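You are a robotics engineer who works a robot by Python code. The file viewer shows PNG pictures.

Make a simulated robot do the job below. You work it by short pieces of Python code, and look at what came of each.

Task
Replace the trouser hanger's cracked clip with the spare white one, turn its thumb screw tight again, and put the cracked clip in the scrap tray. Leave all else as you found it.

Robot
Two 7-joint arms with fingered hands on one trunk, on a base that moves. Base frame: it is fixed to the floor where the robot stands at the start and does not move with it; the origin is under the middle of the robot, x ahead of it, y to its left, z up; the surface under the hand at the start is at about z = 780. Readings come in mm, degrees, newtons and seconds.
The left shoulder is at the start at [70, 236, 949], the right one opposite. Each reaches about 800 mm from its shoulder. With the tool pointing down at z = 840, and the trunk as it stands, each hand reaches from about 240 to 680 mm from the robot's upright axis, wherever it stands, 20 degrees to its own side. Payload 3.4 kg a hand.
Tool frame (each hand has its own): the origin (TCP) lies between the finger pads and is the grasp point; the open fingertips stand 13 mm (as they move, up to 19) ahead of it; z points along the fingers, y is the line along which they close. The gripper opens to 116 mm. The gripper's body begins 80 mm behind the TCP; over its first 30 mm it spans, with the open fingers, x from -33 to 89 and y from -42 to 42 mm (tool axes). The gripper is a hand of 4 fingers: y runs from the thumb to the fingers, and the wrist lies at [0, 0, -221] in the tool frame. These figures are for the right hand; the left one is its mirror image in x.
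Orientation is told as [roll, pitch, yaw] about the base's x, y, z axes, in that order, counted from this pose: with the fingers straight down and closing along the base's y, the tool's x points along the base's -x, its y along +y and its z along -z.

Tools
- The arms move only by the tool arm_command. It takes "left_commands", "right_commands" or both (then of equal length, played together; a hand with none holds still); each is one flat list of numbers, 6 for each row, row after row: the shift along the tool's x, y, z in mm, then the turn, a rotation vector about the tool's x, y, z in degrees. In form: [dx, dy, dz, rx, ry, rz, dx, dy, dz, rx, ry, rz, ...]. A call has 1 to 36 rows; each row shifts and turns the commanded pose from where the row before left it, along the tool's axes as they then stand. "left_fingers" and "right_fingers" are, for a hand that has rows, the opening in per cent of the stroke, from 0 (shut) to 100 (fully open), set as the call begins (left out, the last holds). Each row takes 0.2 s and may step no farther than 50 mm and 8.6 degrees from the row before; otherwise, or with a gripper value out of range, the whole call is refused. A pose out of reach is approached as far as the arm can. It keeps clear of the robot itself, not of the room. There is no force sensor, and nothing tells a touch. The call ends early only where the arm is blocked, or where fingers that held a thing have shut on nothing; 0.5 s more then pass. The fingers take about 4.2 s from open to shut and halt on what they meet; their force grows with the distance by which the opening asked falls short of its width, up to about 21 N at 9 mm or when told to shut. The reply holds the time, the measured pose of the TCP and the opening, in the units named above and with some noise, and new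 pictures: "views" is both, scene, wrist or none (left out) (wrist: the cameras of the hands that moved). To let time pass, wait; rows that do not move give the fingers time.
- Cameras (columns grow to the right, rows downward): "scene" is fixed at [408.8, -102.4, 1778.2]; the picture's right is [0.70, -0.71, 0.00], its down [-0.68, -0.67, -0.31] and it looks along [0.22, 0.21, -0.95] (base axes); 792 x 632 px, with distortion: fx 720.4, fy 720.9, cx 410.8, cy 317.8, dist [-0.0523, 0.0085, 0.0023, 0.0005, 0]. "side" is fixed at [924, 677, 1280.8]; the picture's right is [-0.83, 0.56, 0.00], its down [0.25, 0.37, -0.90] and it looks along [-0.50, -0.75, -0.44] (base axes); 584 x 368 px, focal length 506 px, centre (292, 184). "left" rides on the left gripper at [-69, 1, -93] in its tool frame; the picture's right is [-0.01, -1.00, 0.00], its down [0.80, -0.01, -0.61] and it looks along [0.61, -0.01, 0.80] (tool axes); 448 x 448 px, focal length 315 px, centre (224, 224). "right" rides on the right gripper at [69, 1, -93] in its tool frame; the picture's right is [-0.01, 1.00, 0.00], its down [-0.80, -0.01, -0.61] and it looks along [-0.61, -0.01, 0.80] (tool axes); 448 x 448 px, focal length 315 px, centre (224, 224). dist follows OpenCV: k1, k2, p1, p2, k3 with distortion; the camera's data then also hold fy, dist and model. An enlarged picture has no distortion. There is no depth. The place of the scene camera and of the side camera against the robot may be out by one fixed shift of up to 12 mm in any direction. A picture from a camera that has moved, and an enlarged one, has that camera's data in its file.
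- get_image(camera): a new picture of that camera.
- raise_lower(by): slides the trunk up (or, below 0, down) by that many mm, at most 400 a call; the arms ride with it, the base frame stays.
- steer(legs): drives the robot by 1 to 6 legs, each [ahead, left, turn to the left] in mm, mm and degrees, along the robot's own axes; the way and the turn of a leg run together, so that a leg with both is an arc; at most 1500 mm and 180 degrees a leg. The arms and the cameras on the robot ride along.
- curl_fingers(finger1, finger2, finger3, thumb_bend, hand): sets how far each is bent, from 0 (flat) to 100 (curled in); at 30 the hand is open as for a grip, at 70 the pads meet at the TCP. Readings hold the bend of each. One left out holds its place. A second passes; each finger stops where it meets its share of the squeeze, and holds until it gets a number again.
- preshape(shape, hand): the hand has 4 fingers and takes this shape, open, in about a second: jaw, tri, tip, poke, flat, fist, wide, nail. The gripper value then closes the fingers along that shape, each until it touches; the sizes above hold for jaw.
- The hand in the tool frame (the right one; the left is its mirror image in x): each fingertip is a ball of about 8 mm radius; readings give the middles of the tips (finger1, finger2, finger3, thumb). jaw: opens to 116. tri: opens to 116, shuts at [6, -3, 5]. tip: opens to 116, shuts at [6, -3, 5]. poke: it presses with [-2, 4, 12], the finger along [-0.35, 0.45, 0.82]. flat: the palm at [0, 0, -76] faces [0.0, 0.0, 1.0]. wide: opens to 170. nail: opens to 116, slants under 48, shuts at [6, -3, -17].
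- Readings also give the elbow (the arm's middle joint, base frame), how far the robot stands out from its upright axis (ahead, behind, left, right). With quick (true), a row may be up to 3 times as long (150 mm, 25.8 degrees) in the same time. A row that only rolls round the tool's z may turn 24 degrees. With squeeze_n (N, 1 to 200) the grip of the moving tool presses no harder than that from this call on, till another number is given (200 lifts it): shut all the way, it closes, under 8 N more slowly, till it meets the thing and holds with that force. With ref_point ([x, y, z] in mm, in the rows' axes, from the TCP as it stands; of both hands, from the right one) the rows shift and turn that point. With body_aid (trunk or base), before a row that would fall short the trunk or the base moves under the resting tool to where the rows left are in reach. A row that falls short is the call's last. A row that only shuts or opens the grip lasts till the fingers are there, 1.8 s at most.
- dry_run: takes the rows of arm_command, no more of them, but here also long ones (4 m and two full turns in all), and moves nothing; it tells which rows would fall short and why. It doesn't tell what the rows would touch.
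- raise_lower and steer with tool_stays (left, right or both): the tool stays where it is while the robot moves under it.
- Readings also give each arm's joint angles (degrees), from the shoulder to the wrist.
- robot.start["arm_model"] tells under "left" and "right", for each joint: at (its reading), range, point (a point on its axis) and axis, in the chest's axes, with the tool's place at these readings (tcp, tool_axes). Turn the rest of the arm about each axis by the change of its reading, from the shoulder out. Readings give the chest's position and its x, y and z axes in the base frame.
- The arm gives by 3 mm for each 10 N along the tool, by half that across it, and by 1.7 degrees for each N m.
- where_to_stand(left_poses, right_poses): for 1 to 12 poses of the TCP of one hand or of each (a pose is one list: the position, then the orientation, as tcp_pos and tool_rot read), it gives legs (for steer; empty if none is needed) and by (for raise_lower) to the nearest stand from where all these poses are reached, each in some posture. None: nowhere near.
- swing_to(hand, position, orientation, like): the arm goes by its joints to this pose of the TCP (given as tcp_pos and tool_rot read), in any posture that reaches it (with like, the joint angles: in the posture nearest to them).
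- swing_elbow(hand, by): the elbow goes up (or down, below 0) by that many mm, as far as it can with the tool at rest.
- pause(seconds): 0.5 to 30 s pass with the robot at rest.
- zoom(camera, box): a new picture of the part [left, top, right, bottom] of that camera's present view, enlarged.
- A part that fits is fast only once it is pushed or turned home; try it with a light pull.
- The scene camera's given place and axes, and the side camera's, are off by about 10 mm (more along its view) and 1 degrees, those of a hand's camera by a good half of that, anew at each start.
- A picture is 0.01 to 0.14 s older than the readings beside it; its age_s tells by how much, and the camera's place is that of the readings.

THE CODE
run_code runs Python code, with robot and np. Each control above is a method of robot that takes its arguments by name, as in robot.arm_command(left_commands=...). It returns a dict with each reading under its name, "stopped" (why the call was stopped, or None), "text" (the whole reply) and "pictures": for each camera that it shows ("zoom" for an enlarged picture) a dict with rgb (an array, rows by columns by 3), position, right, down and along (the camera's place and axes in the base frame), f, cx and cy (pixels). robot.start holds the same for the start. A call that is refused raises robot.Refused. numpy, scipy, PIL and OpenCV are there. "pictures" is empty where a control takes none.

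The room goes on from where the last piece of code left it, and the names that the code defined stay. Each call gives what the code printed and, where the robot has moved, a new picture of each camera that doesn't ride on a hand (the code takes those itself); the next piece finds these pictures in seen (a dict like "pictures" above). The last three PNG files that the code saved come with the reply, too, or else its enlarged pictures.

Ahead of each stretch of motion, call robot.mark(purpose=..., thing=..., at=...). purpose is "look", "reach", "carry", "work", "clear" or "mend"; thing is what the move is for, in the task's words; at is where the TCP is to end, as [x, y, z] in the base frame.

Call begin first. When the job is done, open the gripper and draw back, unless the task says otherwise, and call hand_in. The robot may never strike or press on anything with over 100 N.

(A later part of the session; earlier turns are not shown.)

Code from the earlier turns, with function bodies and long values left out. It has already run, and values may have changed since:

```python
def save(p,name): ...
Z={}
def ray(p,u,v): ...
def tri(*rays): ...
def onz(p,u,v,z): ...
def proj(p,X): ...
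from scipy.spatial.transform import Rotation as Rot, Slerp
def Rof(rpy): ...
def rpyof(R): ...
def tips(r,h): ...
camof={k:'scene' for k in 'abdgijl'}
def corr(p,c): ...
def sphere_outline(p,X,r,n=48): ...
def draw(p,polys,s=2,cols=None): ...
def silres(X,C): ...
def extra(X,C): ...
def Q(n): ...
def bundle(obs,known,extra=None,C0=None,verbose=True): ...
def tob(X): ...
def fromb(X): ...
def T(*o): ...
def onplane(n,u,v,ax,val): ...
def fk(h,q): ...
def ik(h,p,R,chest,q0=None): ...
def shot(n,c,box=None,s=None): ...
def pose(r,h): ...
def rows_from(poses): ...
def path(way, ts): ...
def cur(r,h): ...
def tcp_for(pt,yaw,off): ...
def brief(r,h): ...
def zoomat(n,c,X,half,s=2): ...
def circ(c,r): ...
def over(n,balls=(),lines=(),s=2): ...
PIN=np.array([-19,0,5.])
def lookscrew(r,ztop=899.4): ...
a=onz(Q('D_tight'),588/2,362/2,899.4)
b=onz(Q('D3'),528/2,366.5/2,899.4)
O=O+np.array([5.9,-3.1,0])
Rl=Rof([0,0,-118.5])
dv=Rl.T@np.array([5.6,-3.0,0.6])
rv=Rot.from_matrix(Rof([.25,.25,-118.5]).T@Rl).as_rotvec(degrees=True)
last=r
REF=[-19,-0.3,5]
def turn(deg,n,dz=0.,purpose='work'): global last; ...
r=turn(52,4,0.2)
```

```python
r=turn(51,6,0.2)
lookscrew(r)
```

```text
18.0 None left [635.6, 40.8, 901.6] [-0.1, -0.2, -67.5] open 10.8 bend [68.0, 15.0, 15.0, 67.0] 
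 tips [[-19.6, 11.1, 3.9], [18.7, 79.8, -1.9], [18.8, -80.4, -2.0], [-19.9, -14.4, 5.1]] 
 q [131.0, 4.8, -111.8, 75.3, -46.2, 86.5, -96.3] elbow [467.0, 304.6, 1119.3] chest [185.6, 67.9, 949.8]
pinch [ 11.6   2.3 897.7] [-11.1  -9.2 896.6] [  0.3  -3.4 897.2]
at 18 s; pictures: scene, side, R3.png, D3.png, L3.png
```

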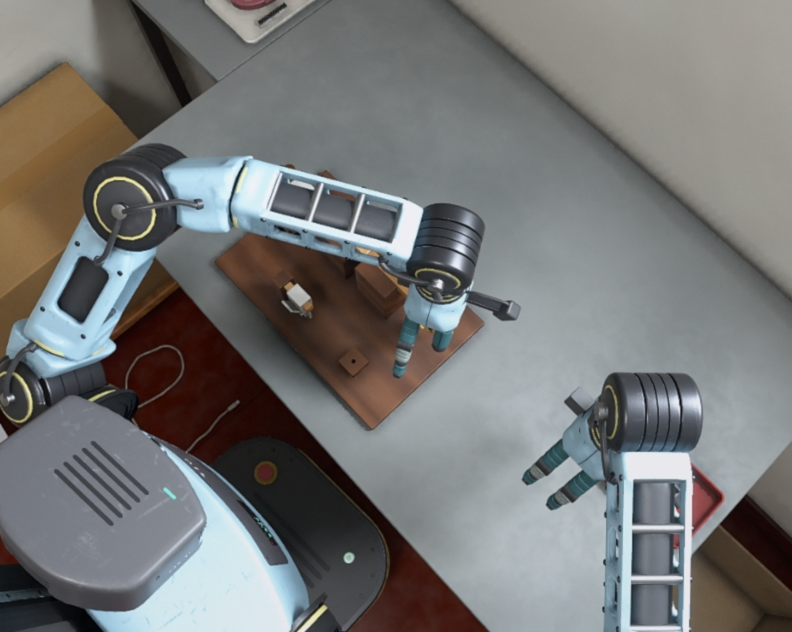

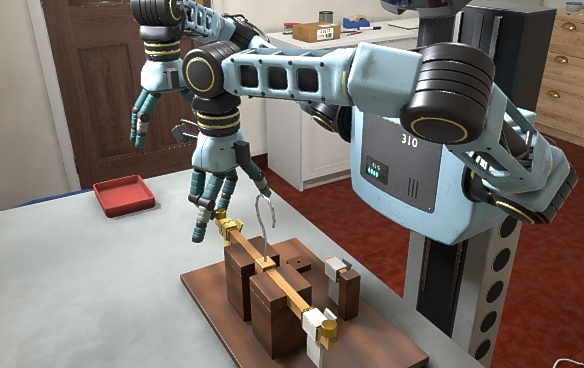

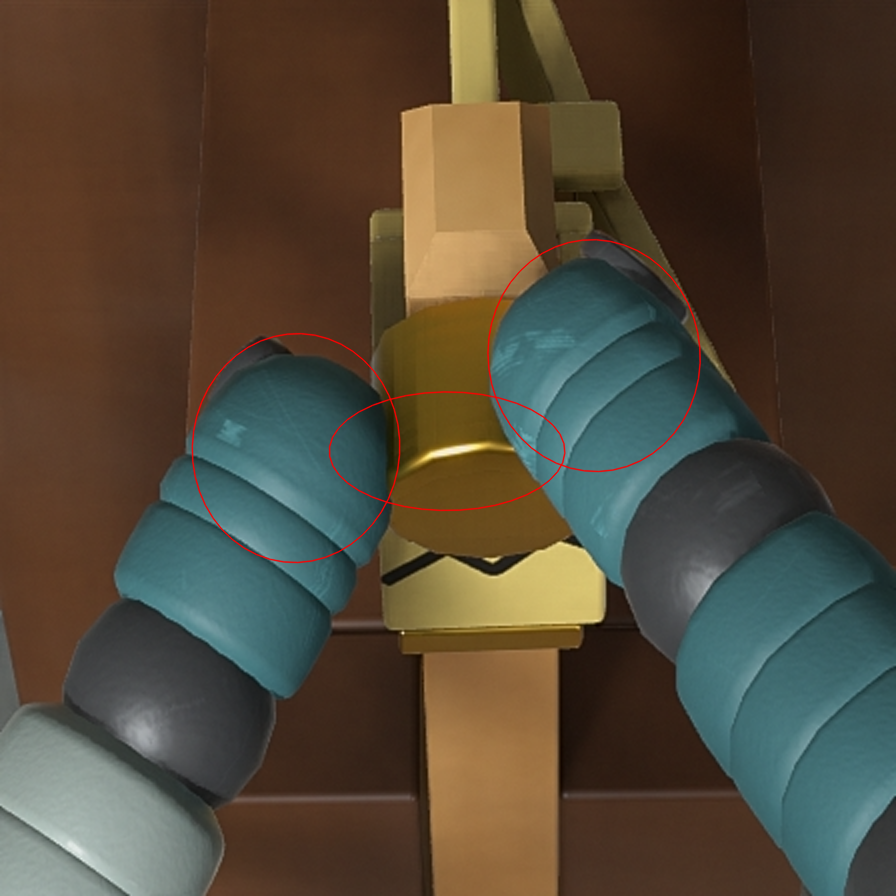

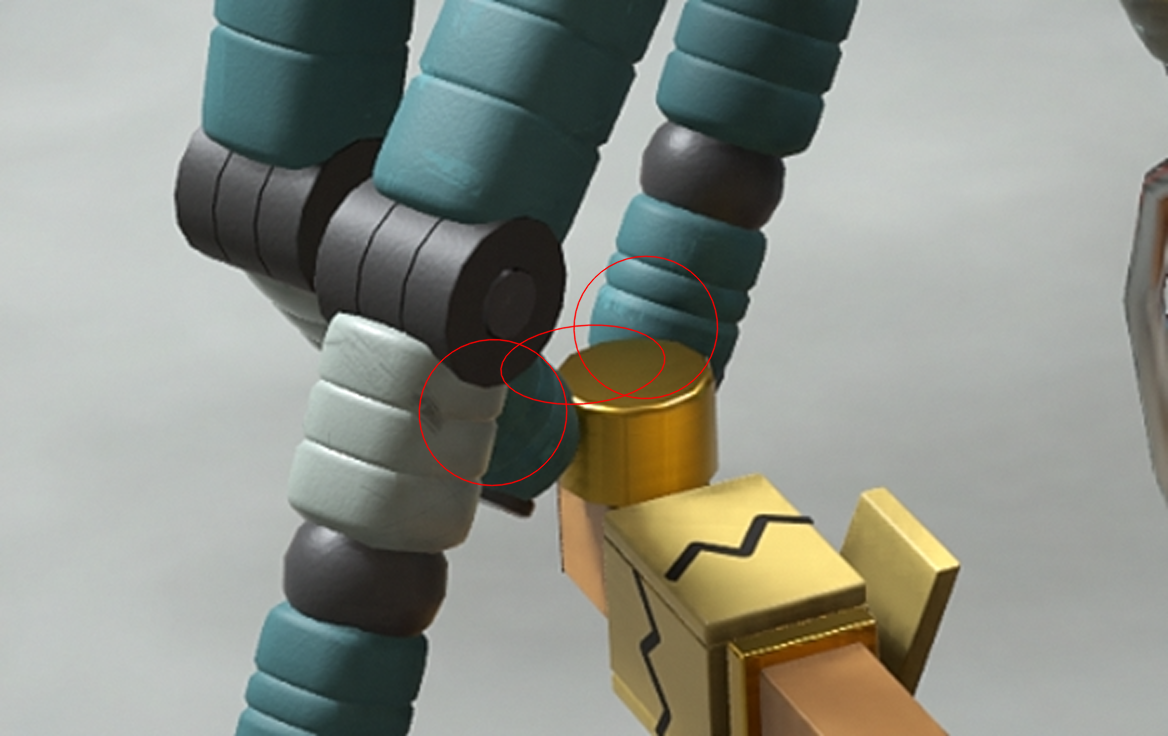

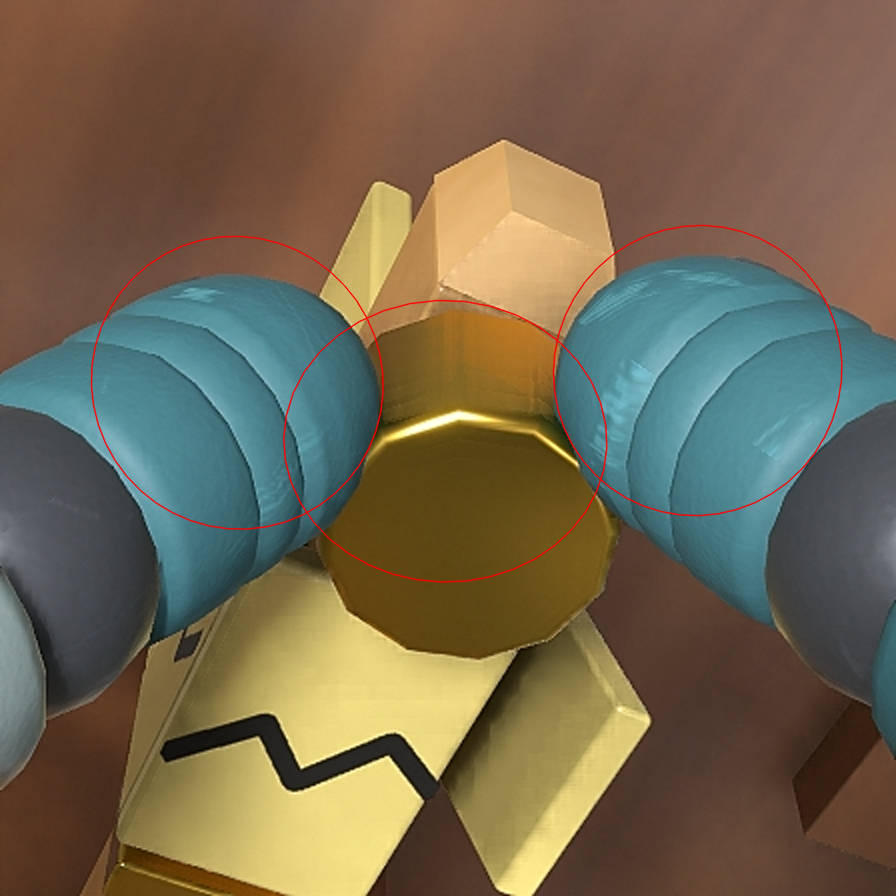

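```python
robot.mark(purpose='mend',thing='thumb screw',at=last['left_tcp_pos'])
r=robot.curl_fingers(finger1=60,thumb_bend=60,hand='left');last=r;brief(r,'left')
lookscrew(r)
```

```text
19.1 None left [633.6, 43.5, 901.9] [-0.1, -0.1, -67.6] open 30.4 bend [60.0, 15.0, 15.0, 59.0] 
 tips [[-19.0, 22.8, 3.8], [18.7, 79.8, -1.9], [18.8, -80.4, -2.0], [-18.8, -23.9, 4.6]] 
 q [131.0, 4.8, -111.8, 75.3, -46.2, 86.6, -96.5] elbow [467.0, 304.6, 1119.3] chest [185.3, 68.4, 949.8]
pinch [ 19.7  10.5 898.1] [-22.4  -9.7 897.4] [ -1.3   0.4 897.7]
at 19 s; pictures: scene, side, R3.png, D3.png, L3.png
```

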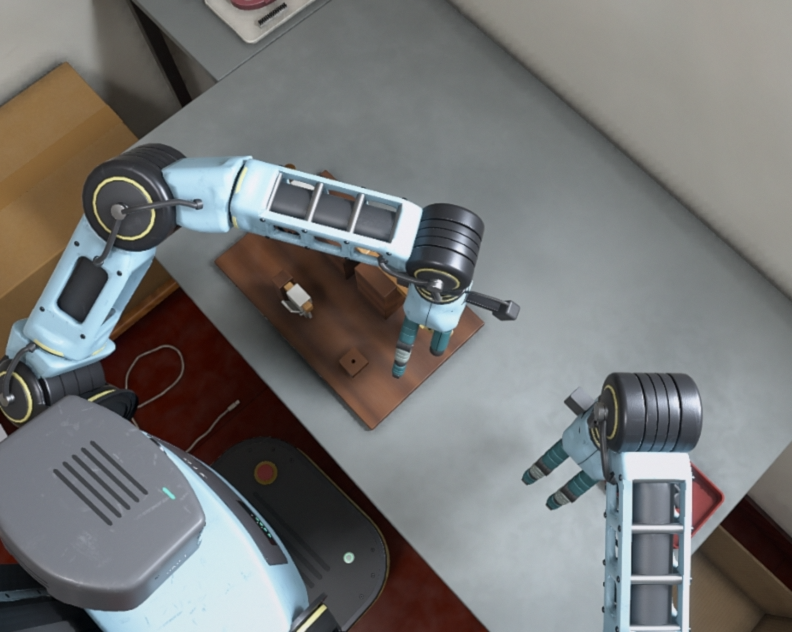

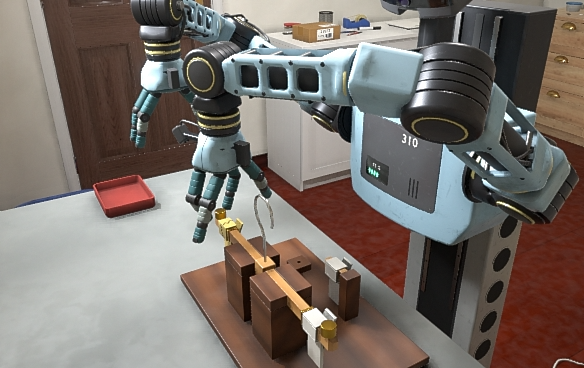

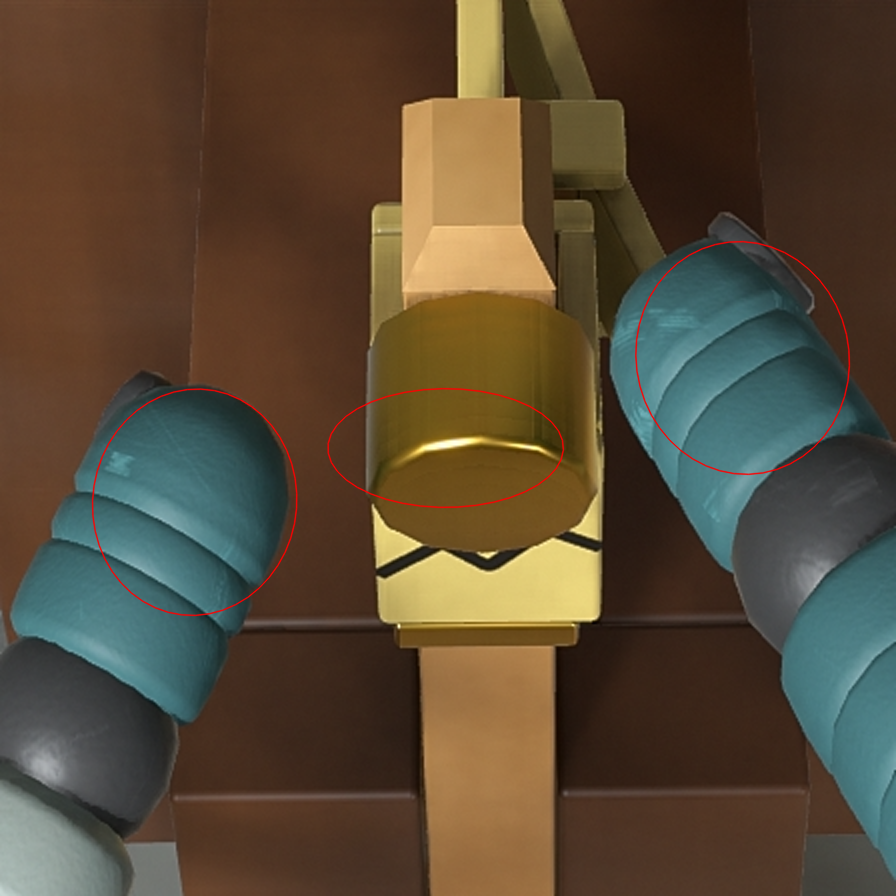

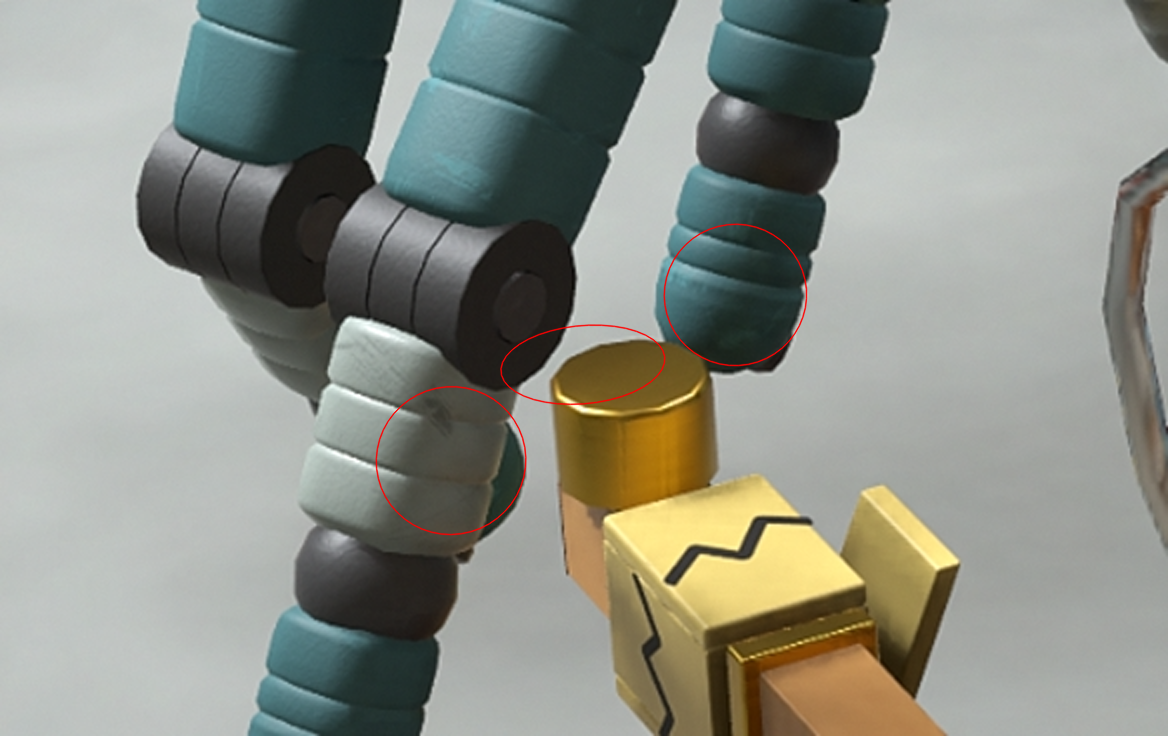

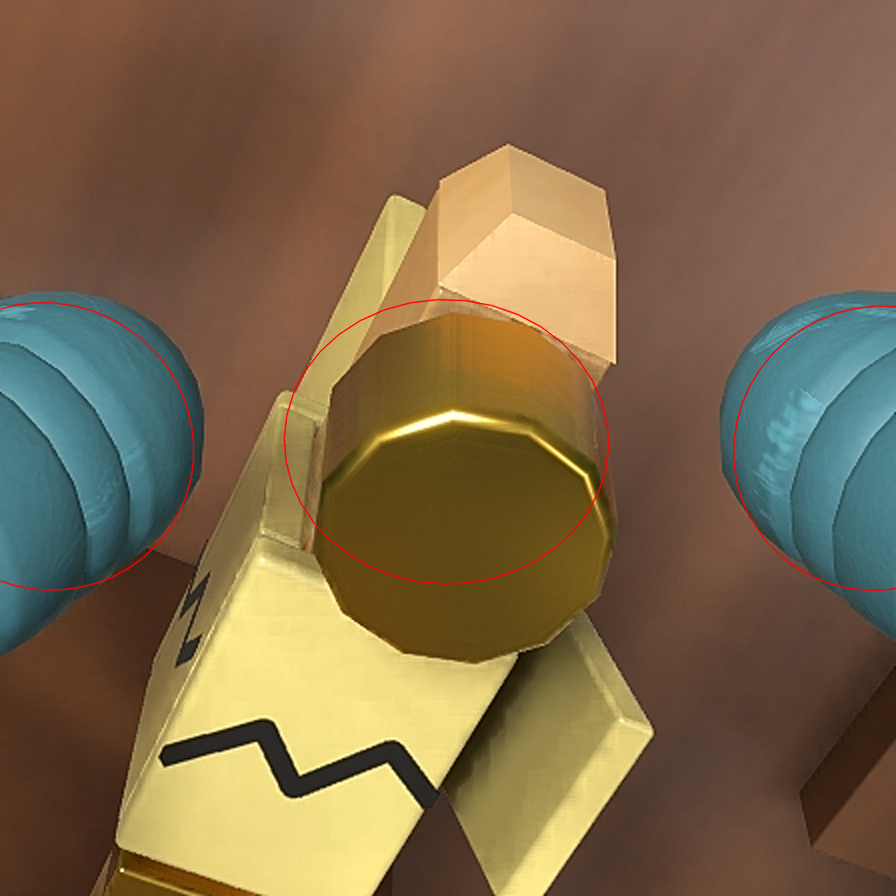

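```python
a=onz(Q('D3'),631/2,378.5/2,899.4);b=onz(Q('L3'),465/2,528/2,899.4);print(a,b)
print('R',tob(onz(Q('R3'),483/2,492/2,899.4))-tob(onz(Q('R_tight'),367/2,440/2,899.4)))
O=(a+b)/2*[1,1,0];print(O)
endL=tcp_for([O[0],O[1],897.6],61.5,PIN)
robot.mark(purpose='mend',thing='thumb screw',at=endL[:3])
r=robot.preshape(shape='tip',hand='left');brief(r,'left')
c0=(np.array(cur(r,'left'))+cur(last,'left'))/2
yaws=np.linspace(c0[5],61.5,17);ps=[]
for i,y in enumerate(yaws):
    s=i/16;w=c0*(1-s)+np.array(endL)*s;w[2]+=7*min(1,3*np.sin(np.pi*s));ps.append((w[:3],Rof(w[3:])))
r=robot.arm_command(left_commands=rows_from(ps),left_fingers=27);last=r;print(np.array(endL));brief(r,'left')
lookscrew(r)
```

```text
[638.6  31.2 899.4] [638.7  29.7 899.4]
R [-3.5  4.5  0. ]
[638.6  30.5   0. ]
20.0 None left [633.6, 43.5, 901.9] [-0.1, -0.1, -67.6] open 114.9 bend [31.0, 29.0, 29.0, 30.0] 
 tips [[-19.4, 63.7, 4.8], [18.2, 66.3, 4.2], [19.8, -67.0, 3.9], [-18.4, -64.5, 5.1]] 
 q [131.0, 4.8, -111.8, 75.3, -46.2, 86.6, -96.5] elbow [467.0, 304.6, 1119.3] chest [185.3, 68.3, 949.8]
[629.6  13.8 902.6   0.    0.   61.5]
23.8 None left [630.7, 13.2, 901.4] [0.1, -0.1, 61.5] open 31.6 bend [59.0, 59.0, 59.0, 59.0] 
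 tips [[-19.2, 23.9, 4.8], [19.2, 23.4, 5.1], [19.9, -23.6, 5.0], [-19.2, -22.5, 4.2]] 
 q [139.3, -5.8, -124.1, 69.7, -30.3, 81.8, 26.2] elbow [440.2, 252.7, 1142.8] chest [185.4, 68.2, 949.8]
pinch [-20.4   9.8 896.7] [ 21.6  -9.8 897.2] [  0.6  -0.  896.9]
at 24 s; pictures: scene, side, R3.png, D3.png, L3.png
```

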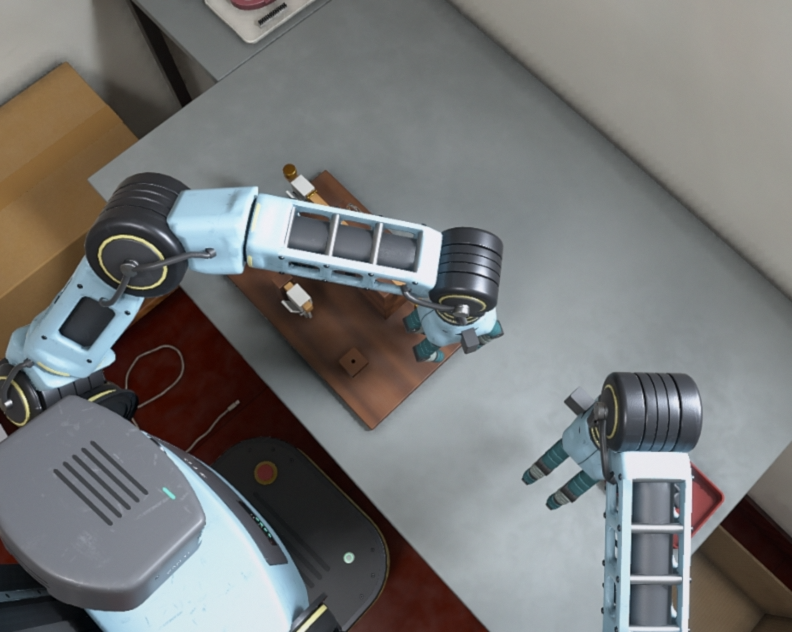

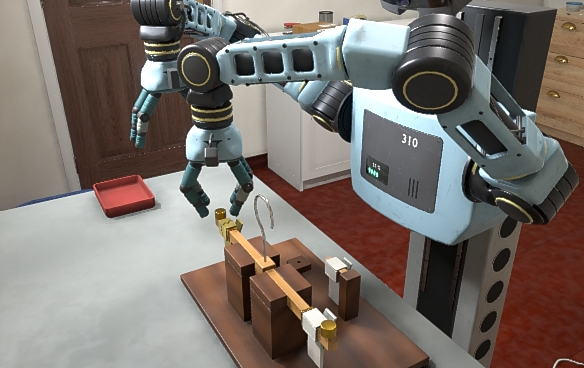

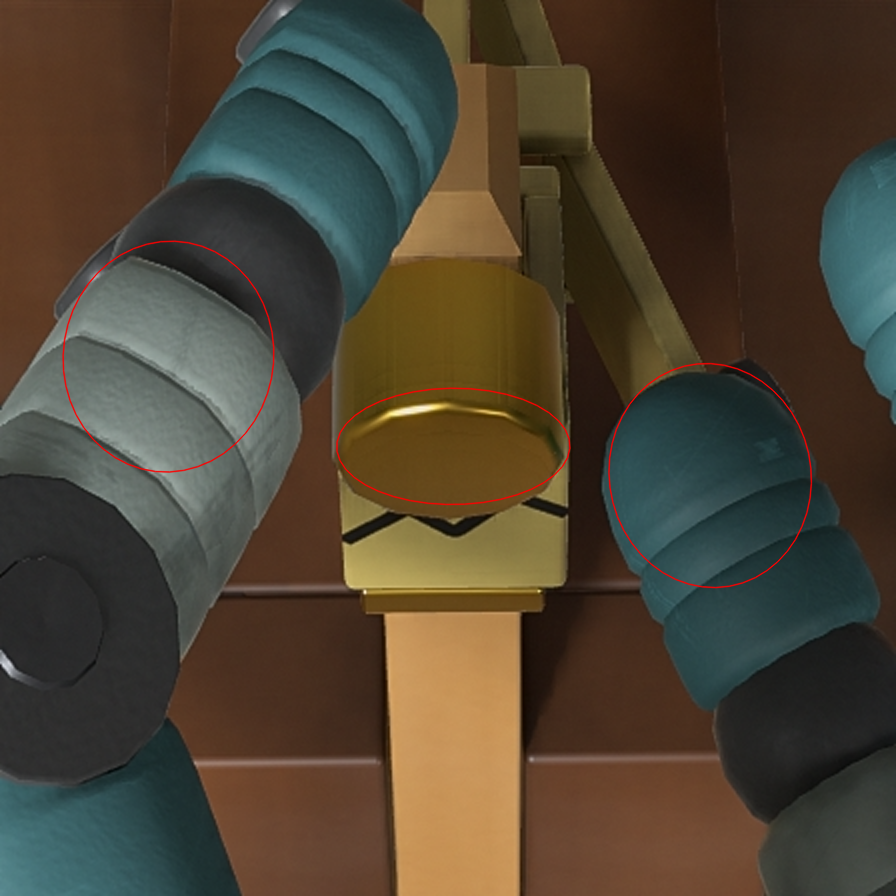

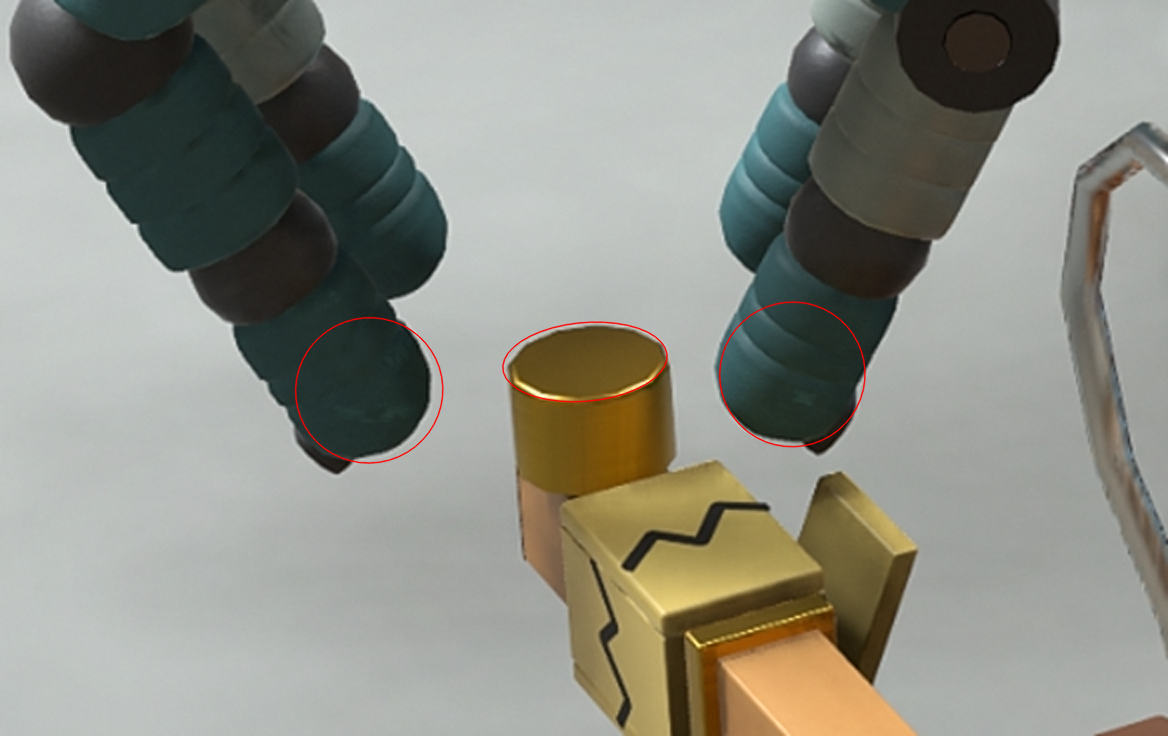

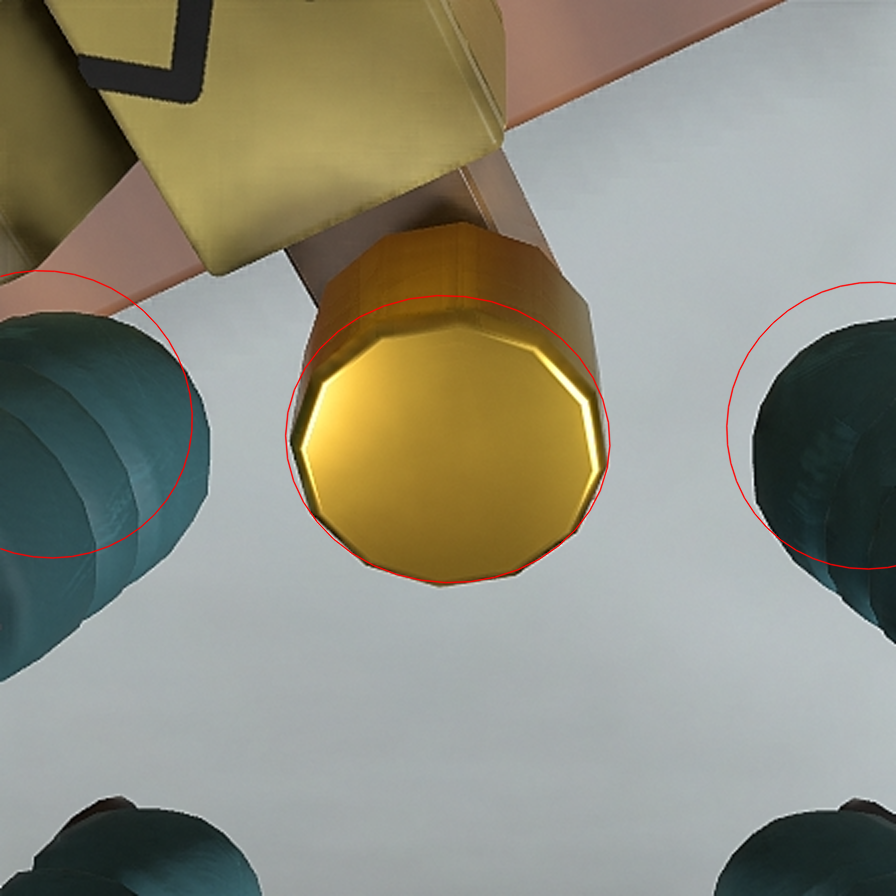

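```python
def T2(*o):
    X,e=tri(*[ray(Q(n),u/2,v/2) for n,u,v in o]);return X,np.array(e)
s,e=T2(('D3',589,363),('L3',449,452),('R3',448,462));print(s,e)
f1,e=T2(('D3',788,369),('L3',60,455),('R3',705,484));print(f1,e)
th,e=T2(('D3',357,386),('L3',903,463));print(th,e)
s2,e=T2(('D3',589,363),('L3',449,452));f12,_=T2(('D3',788,369),('L3',60,455))
Rl=pose(last,'left')[1]
print((f1-s)@Rl,(f12-s2)@Rl,(th-s2)@Rl)
p=Z['L3'];print(p['f'],p['cx'],p['cy'],(p['position']-pose(last,'left')[0])@Rl,np.round(p['along']@Rl,4).tolist())
print('finger1 top norm',(312/2-p['cy'])/p['f'],(366/2-Z['L2z']['cy'])/Z['L2z']['f'])
```

```text
[638.8  31.  900. ] [0.6 0.5 0.3]
[619.   40.2 897.7] [0.8 0.8 0.5]
[660.1  16.1 896.5] [0.4 0.4]
[ 1.3 21.8  2.4] [ 1.8 22.1  2.8] [  1.6 -25.9   2.2]
940.5 256.9 358.4 [-67.8   0.3 -95.5] [0.6055, -0.0059, 0.7958]
finger1 top norm -0.21520467836257307 -0.21534186761933113
at 24 s; pictures: none, as the robot has not moved
```

```python
robot.mark(purpose='reach',thing='thumb screw',at=list(pose(last,'left')[0]+Rl@[-1.6,1.9,.5]))
r=robot.arm_command(left_commands=[-1.6,1.9,0.5,0,0,0]);brief(r,'left')
r=robot.arm_command(left_commands=[0,0,0,0,0,0],left_fingers=0);last=r;brief(r,'left')
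lookscrew(r)
```

```text
24.3 None left [630.7, 17.0, 900.9] [0.1, -0.1, 61.5] open 31.6 bend [59.0, 59.0, 59.0, 59.0] 
 tips [[-19.2, 23.9, 4.8], [19.2, 23.4, 5.1], [19.9, -23.6, 5.0], [-19.2, -22.5, 4.2]] 
 q [139.5, -5.2, -124.1, 70.6, -30.4, 81.5, 26.2] elbow [441.1, 256.8, 1142.8] chest [185.2, 68.3, 949.8]
26.3 None left [630.5, 16.9, 900.7] [0.1, -0.1, 61.3] open 9.7 bend [66.0, 72.0, 71.0, 65.0] 
 tips [[-19.0, 14.1, 4.3], [19.5, 3.7, 4.3], [18.4, -6.2, 4.5], [-19.3, -12.9, 3.1]] 
 q [139.5, -5.3, -124.1, 70.6, -30.4, 81.5, 26.2] elbow [441.1, 256.8, 1142.8] chest [185.3, 68.2, 949.8]
pinch [-12.    9.2 896.5] [ 12.6  -2.1 897.6] [  0.3   3.5 897. ]
at 26 s; pictures: scene, side, R3.png, D3.png, L3.png
```

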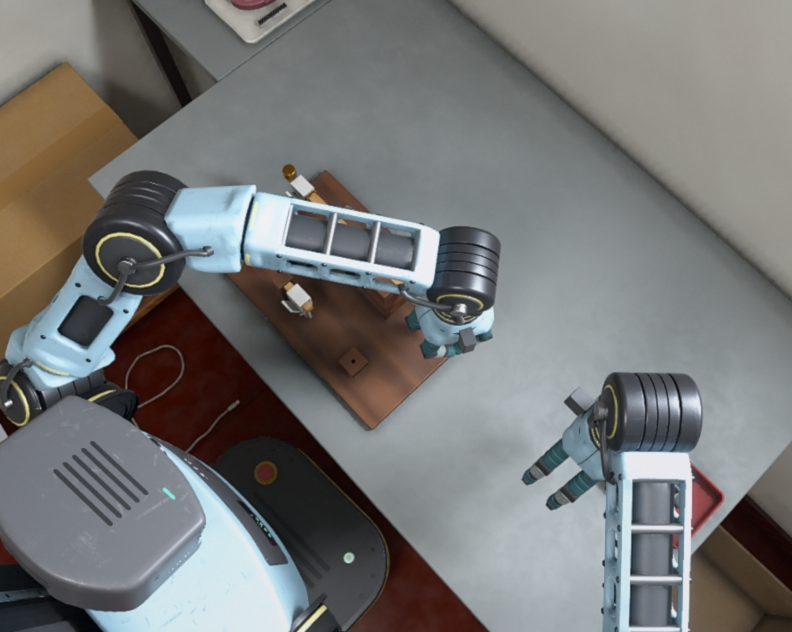

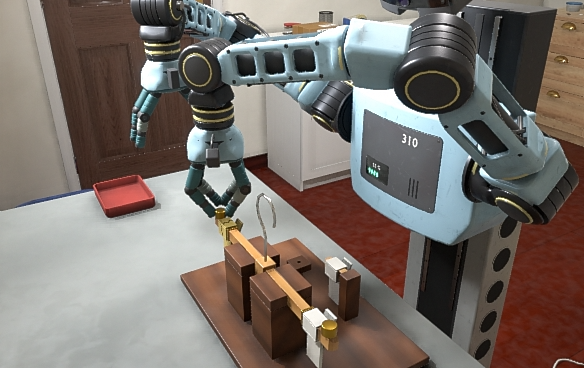

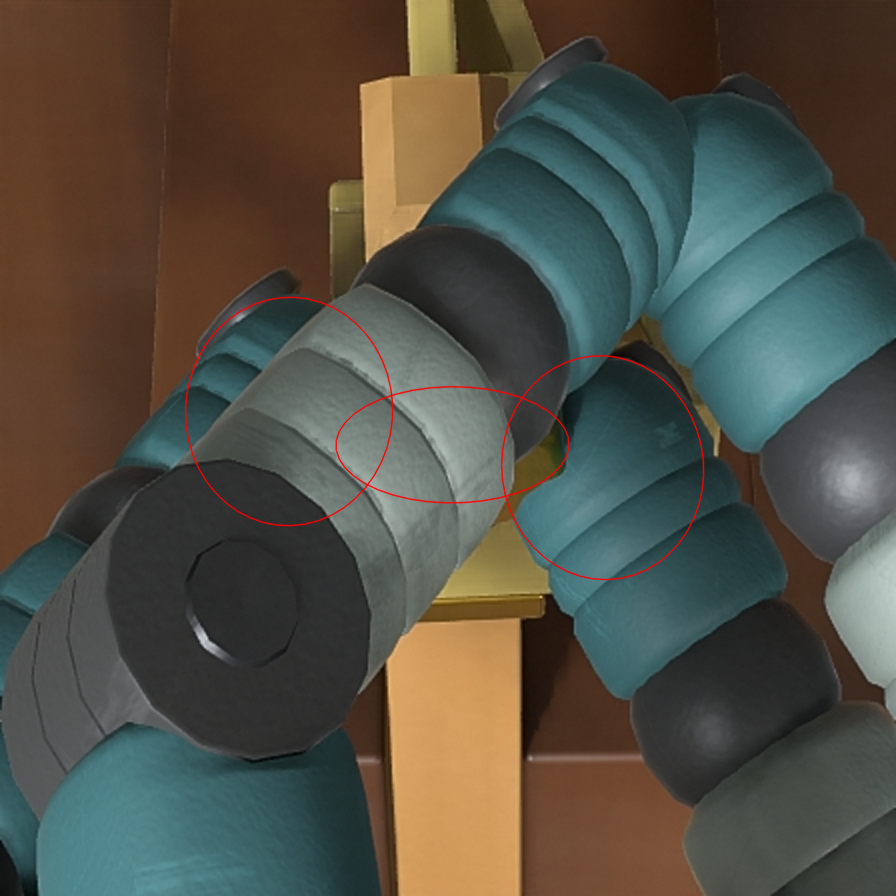

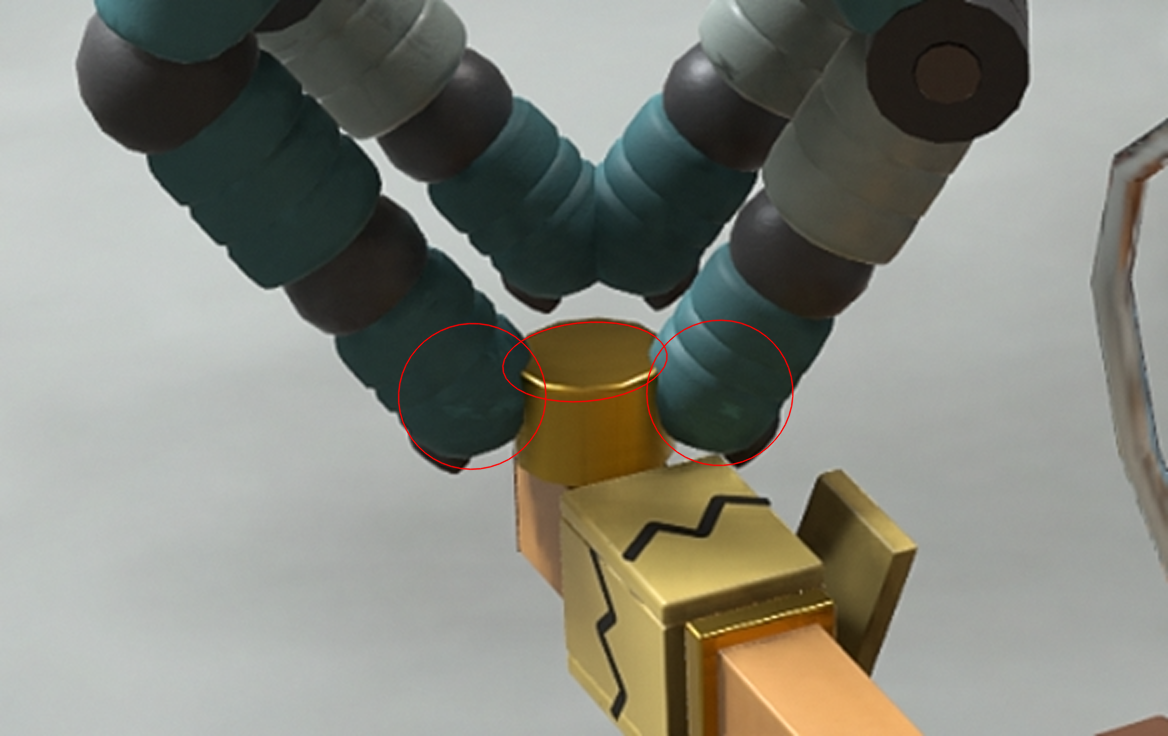

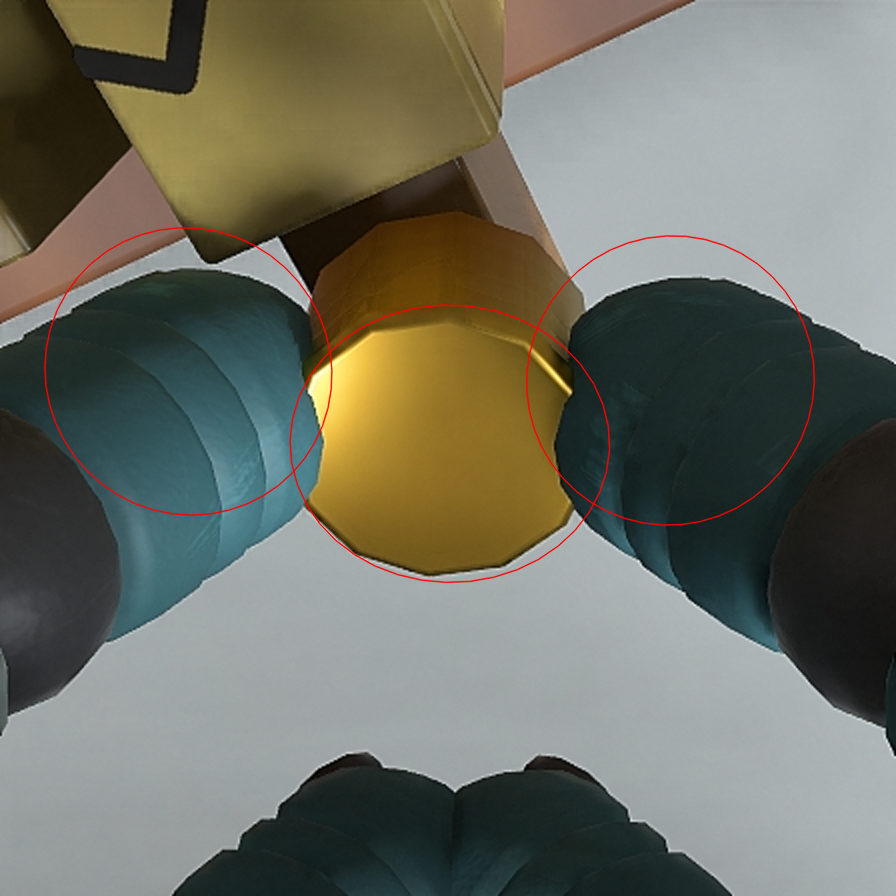

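```python
REF=[-19,0,5]
r=turn(17,2,-0.9)
lookscrew(r)
```

```text
27.2 None left [635.6, 14.3, 901.0] [-0.1, -0.1, 78.6] open 9.3 bend [66.0, 72.0, 71.0, 65.0] 
 tips [[-19.0, 14.1, 4.3], [19.5, 3.7, 4.3], [18.4, -6.2, 4.5], [-18.0, -14.0, 2.6]] 
 q [139.0, -6.2, -124.8, 68.8, -30.0, 81.8, 42.7] elbow [440.4, 250.1, 1135.8] chest [185.4, 68.2, 949.2]
pinch [-13.4   4.4 896.7] [ 14.3  -0.4 898.5] [  0.5   2.  897.6]
at 27 s; pictures: scene, side, R3.png, D3.png, L3.png
```

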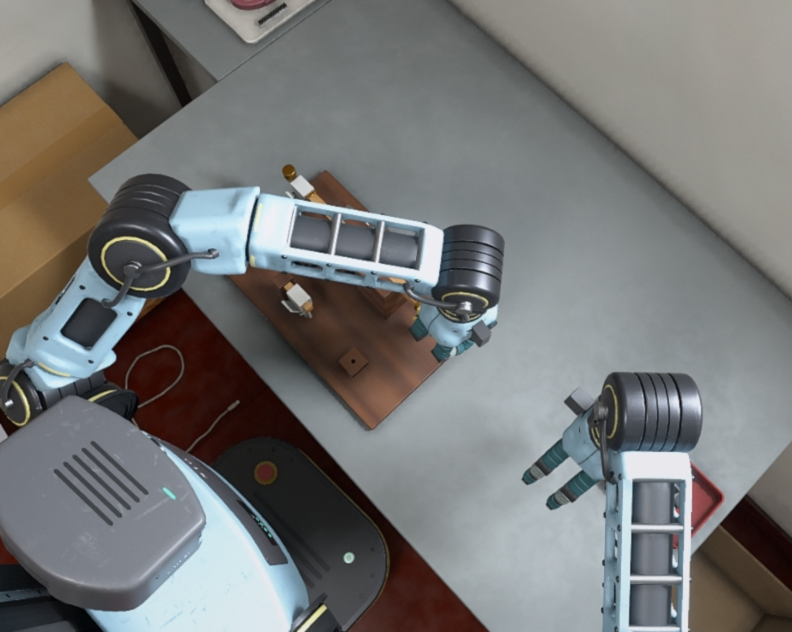

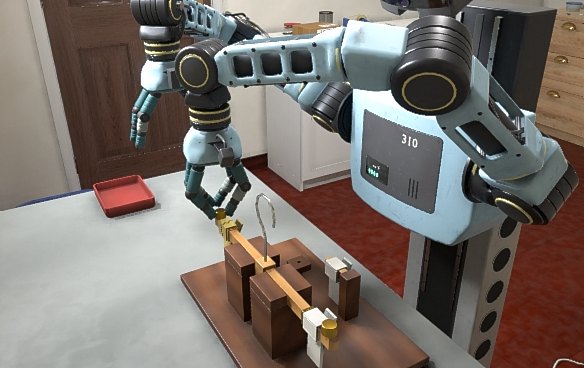

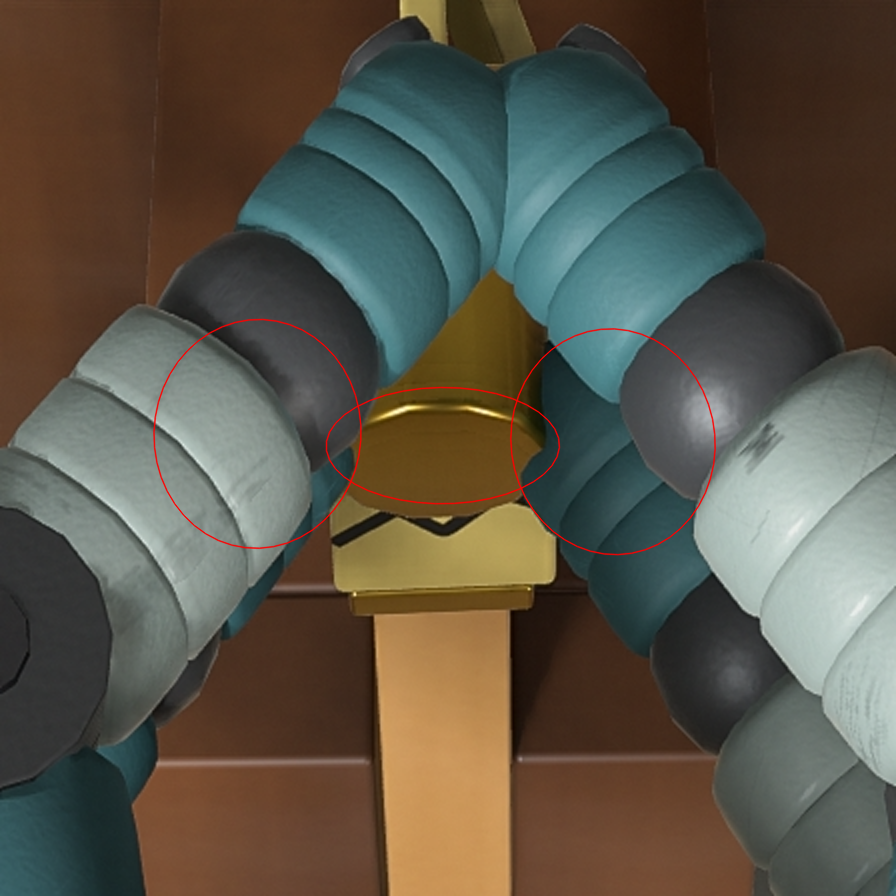

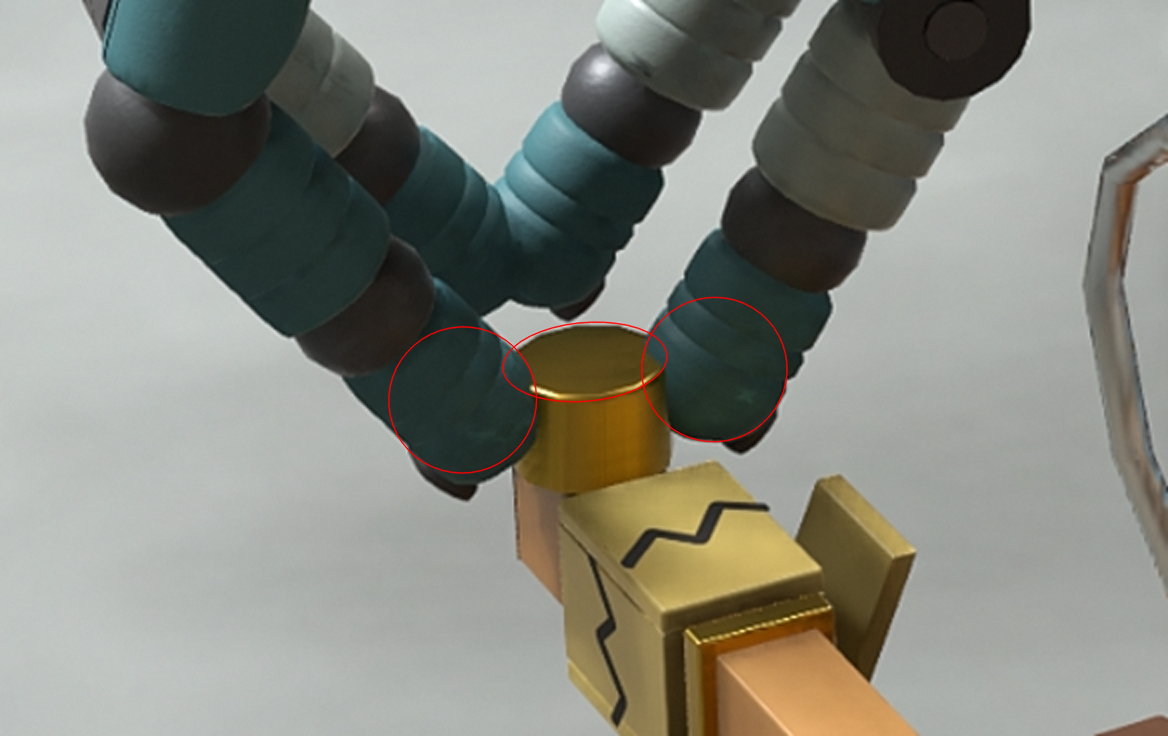

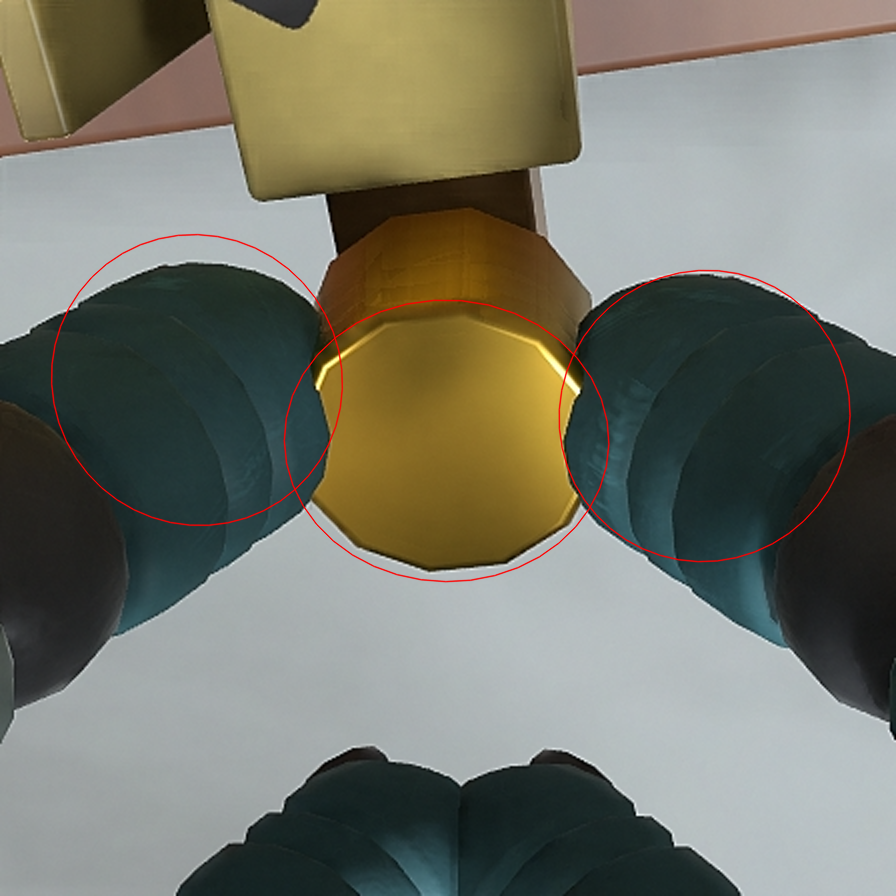

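```python
r=turn(38,5,0.1)
lookscrew(r)
```

```text
28.8 None left [647.5, 15.0, 899.7] [-0.1, -0.1, 116.7] open 9.2 bend [66.0, 72.0, 71.0, 65.0] 
 tips [[-19.0, 14.1, 4.3], [19.5, 3.7, 4.3], [18.4, -6.2, 4.5], [-19.1, -14.4, 3.1]] 
 q [137.1, -7.0, -125.2, 65.2, -30.7, 83.2, 79.2] elbow [449.4, 248.7, 1132.9] chest [185.2, 68.1, 949.4]
pinch [-11.9  -5.6 895.4] [ 12.6   8.9 896.7] [  0.3   1.6 896. ]
at 29 s; pictures: scene, side, R3.png, D3.png, L3.png
```

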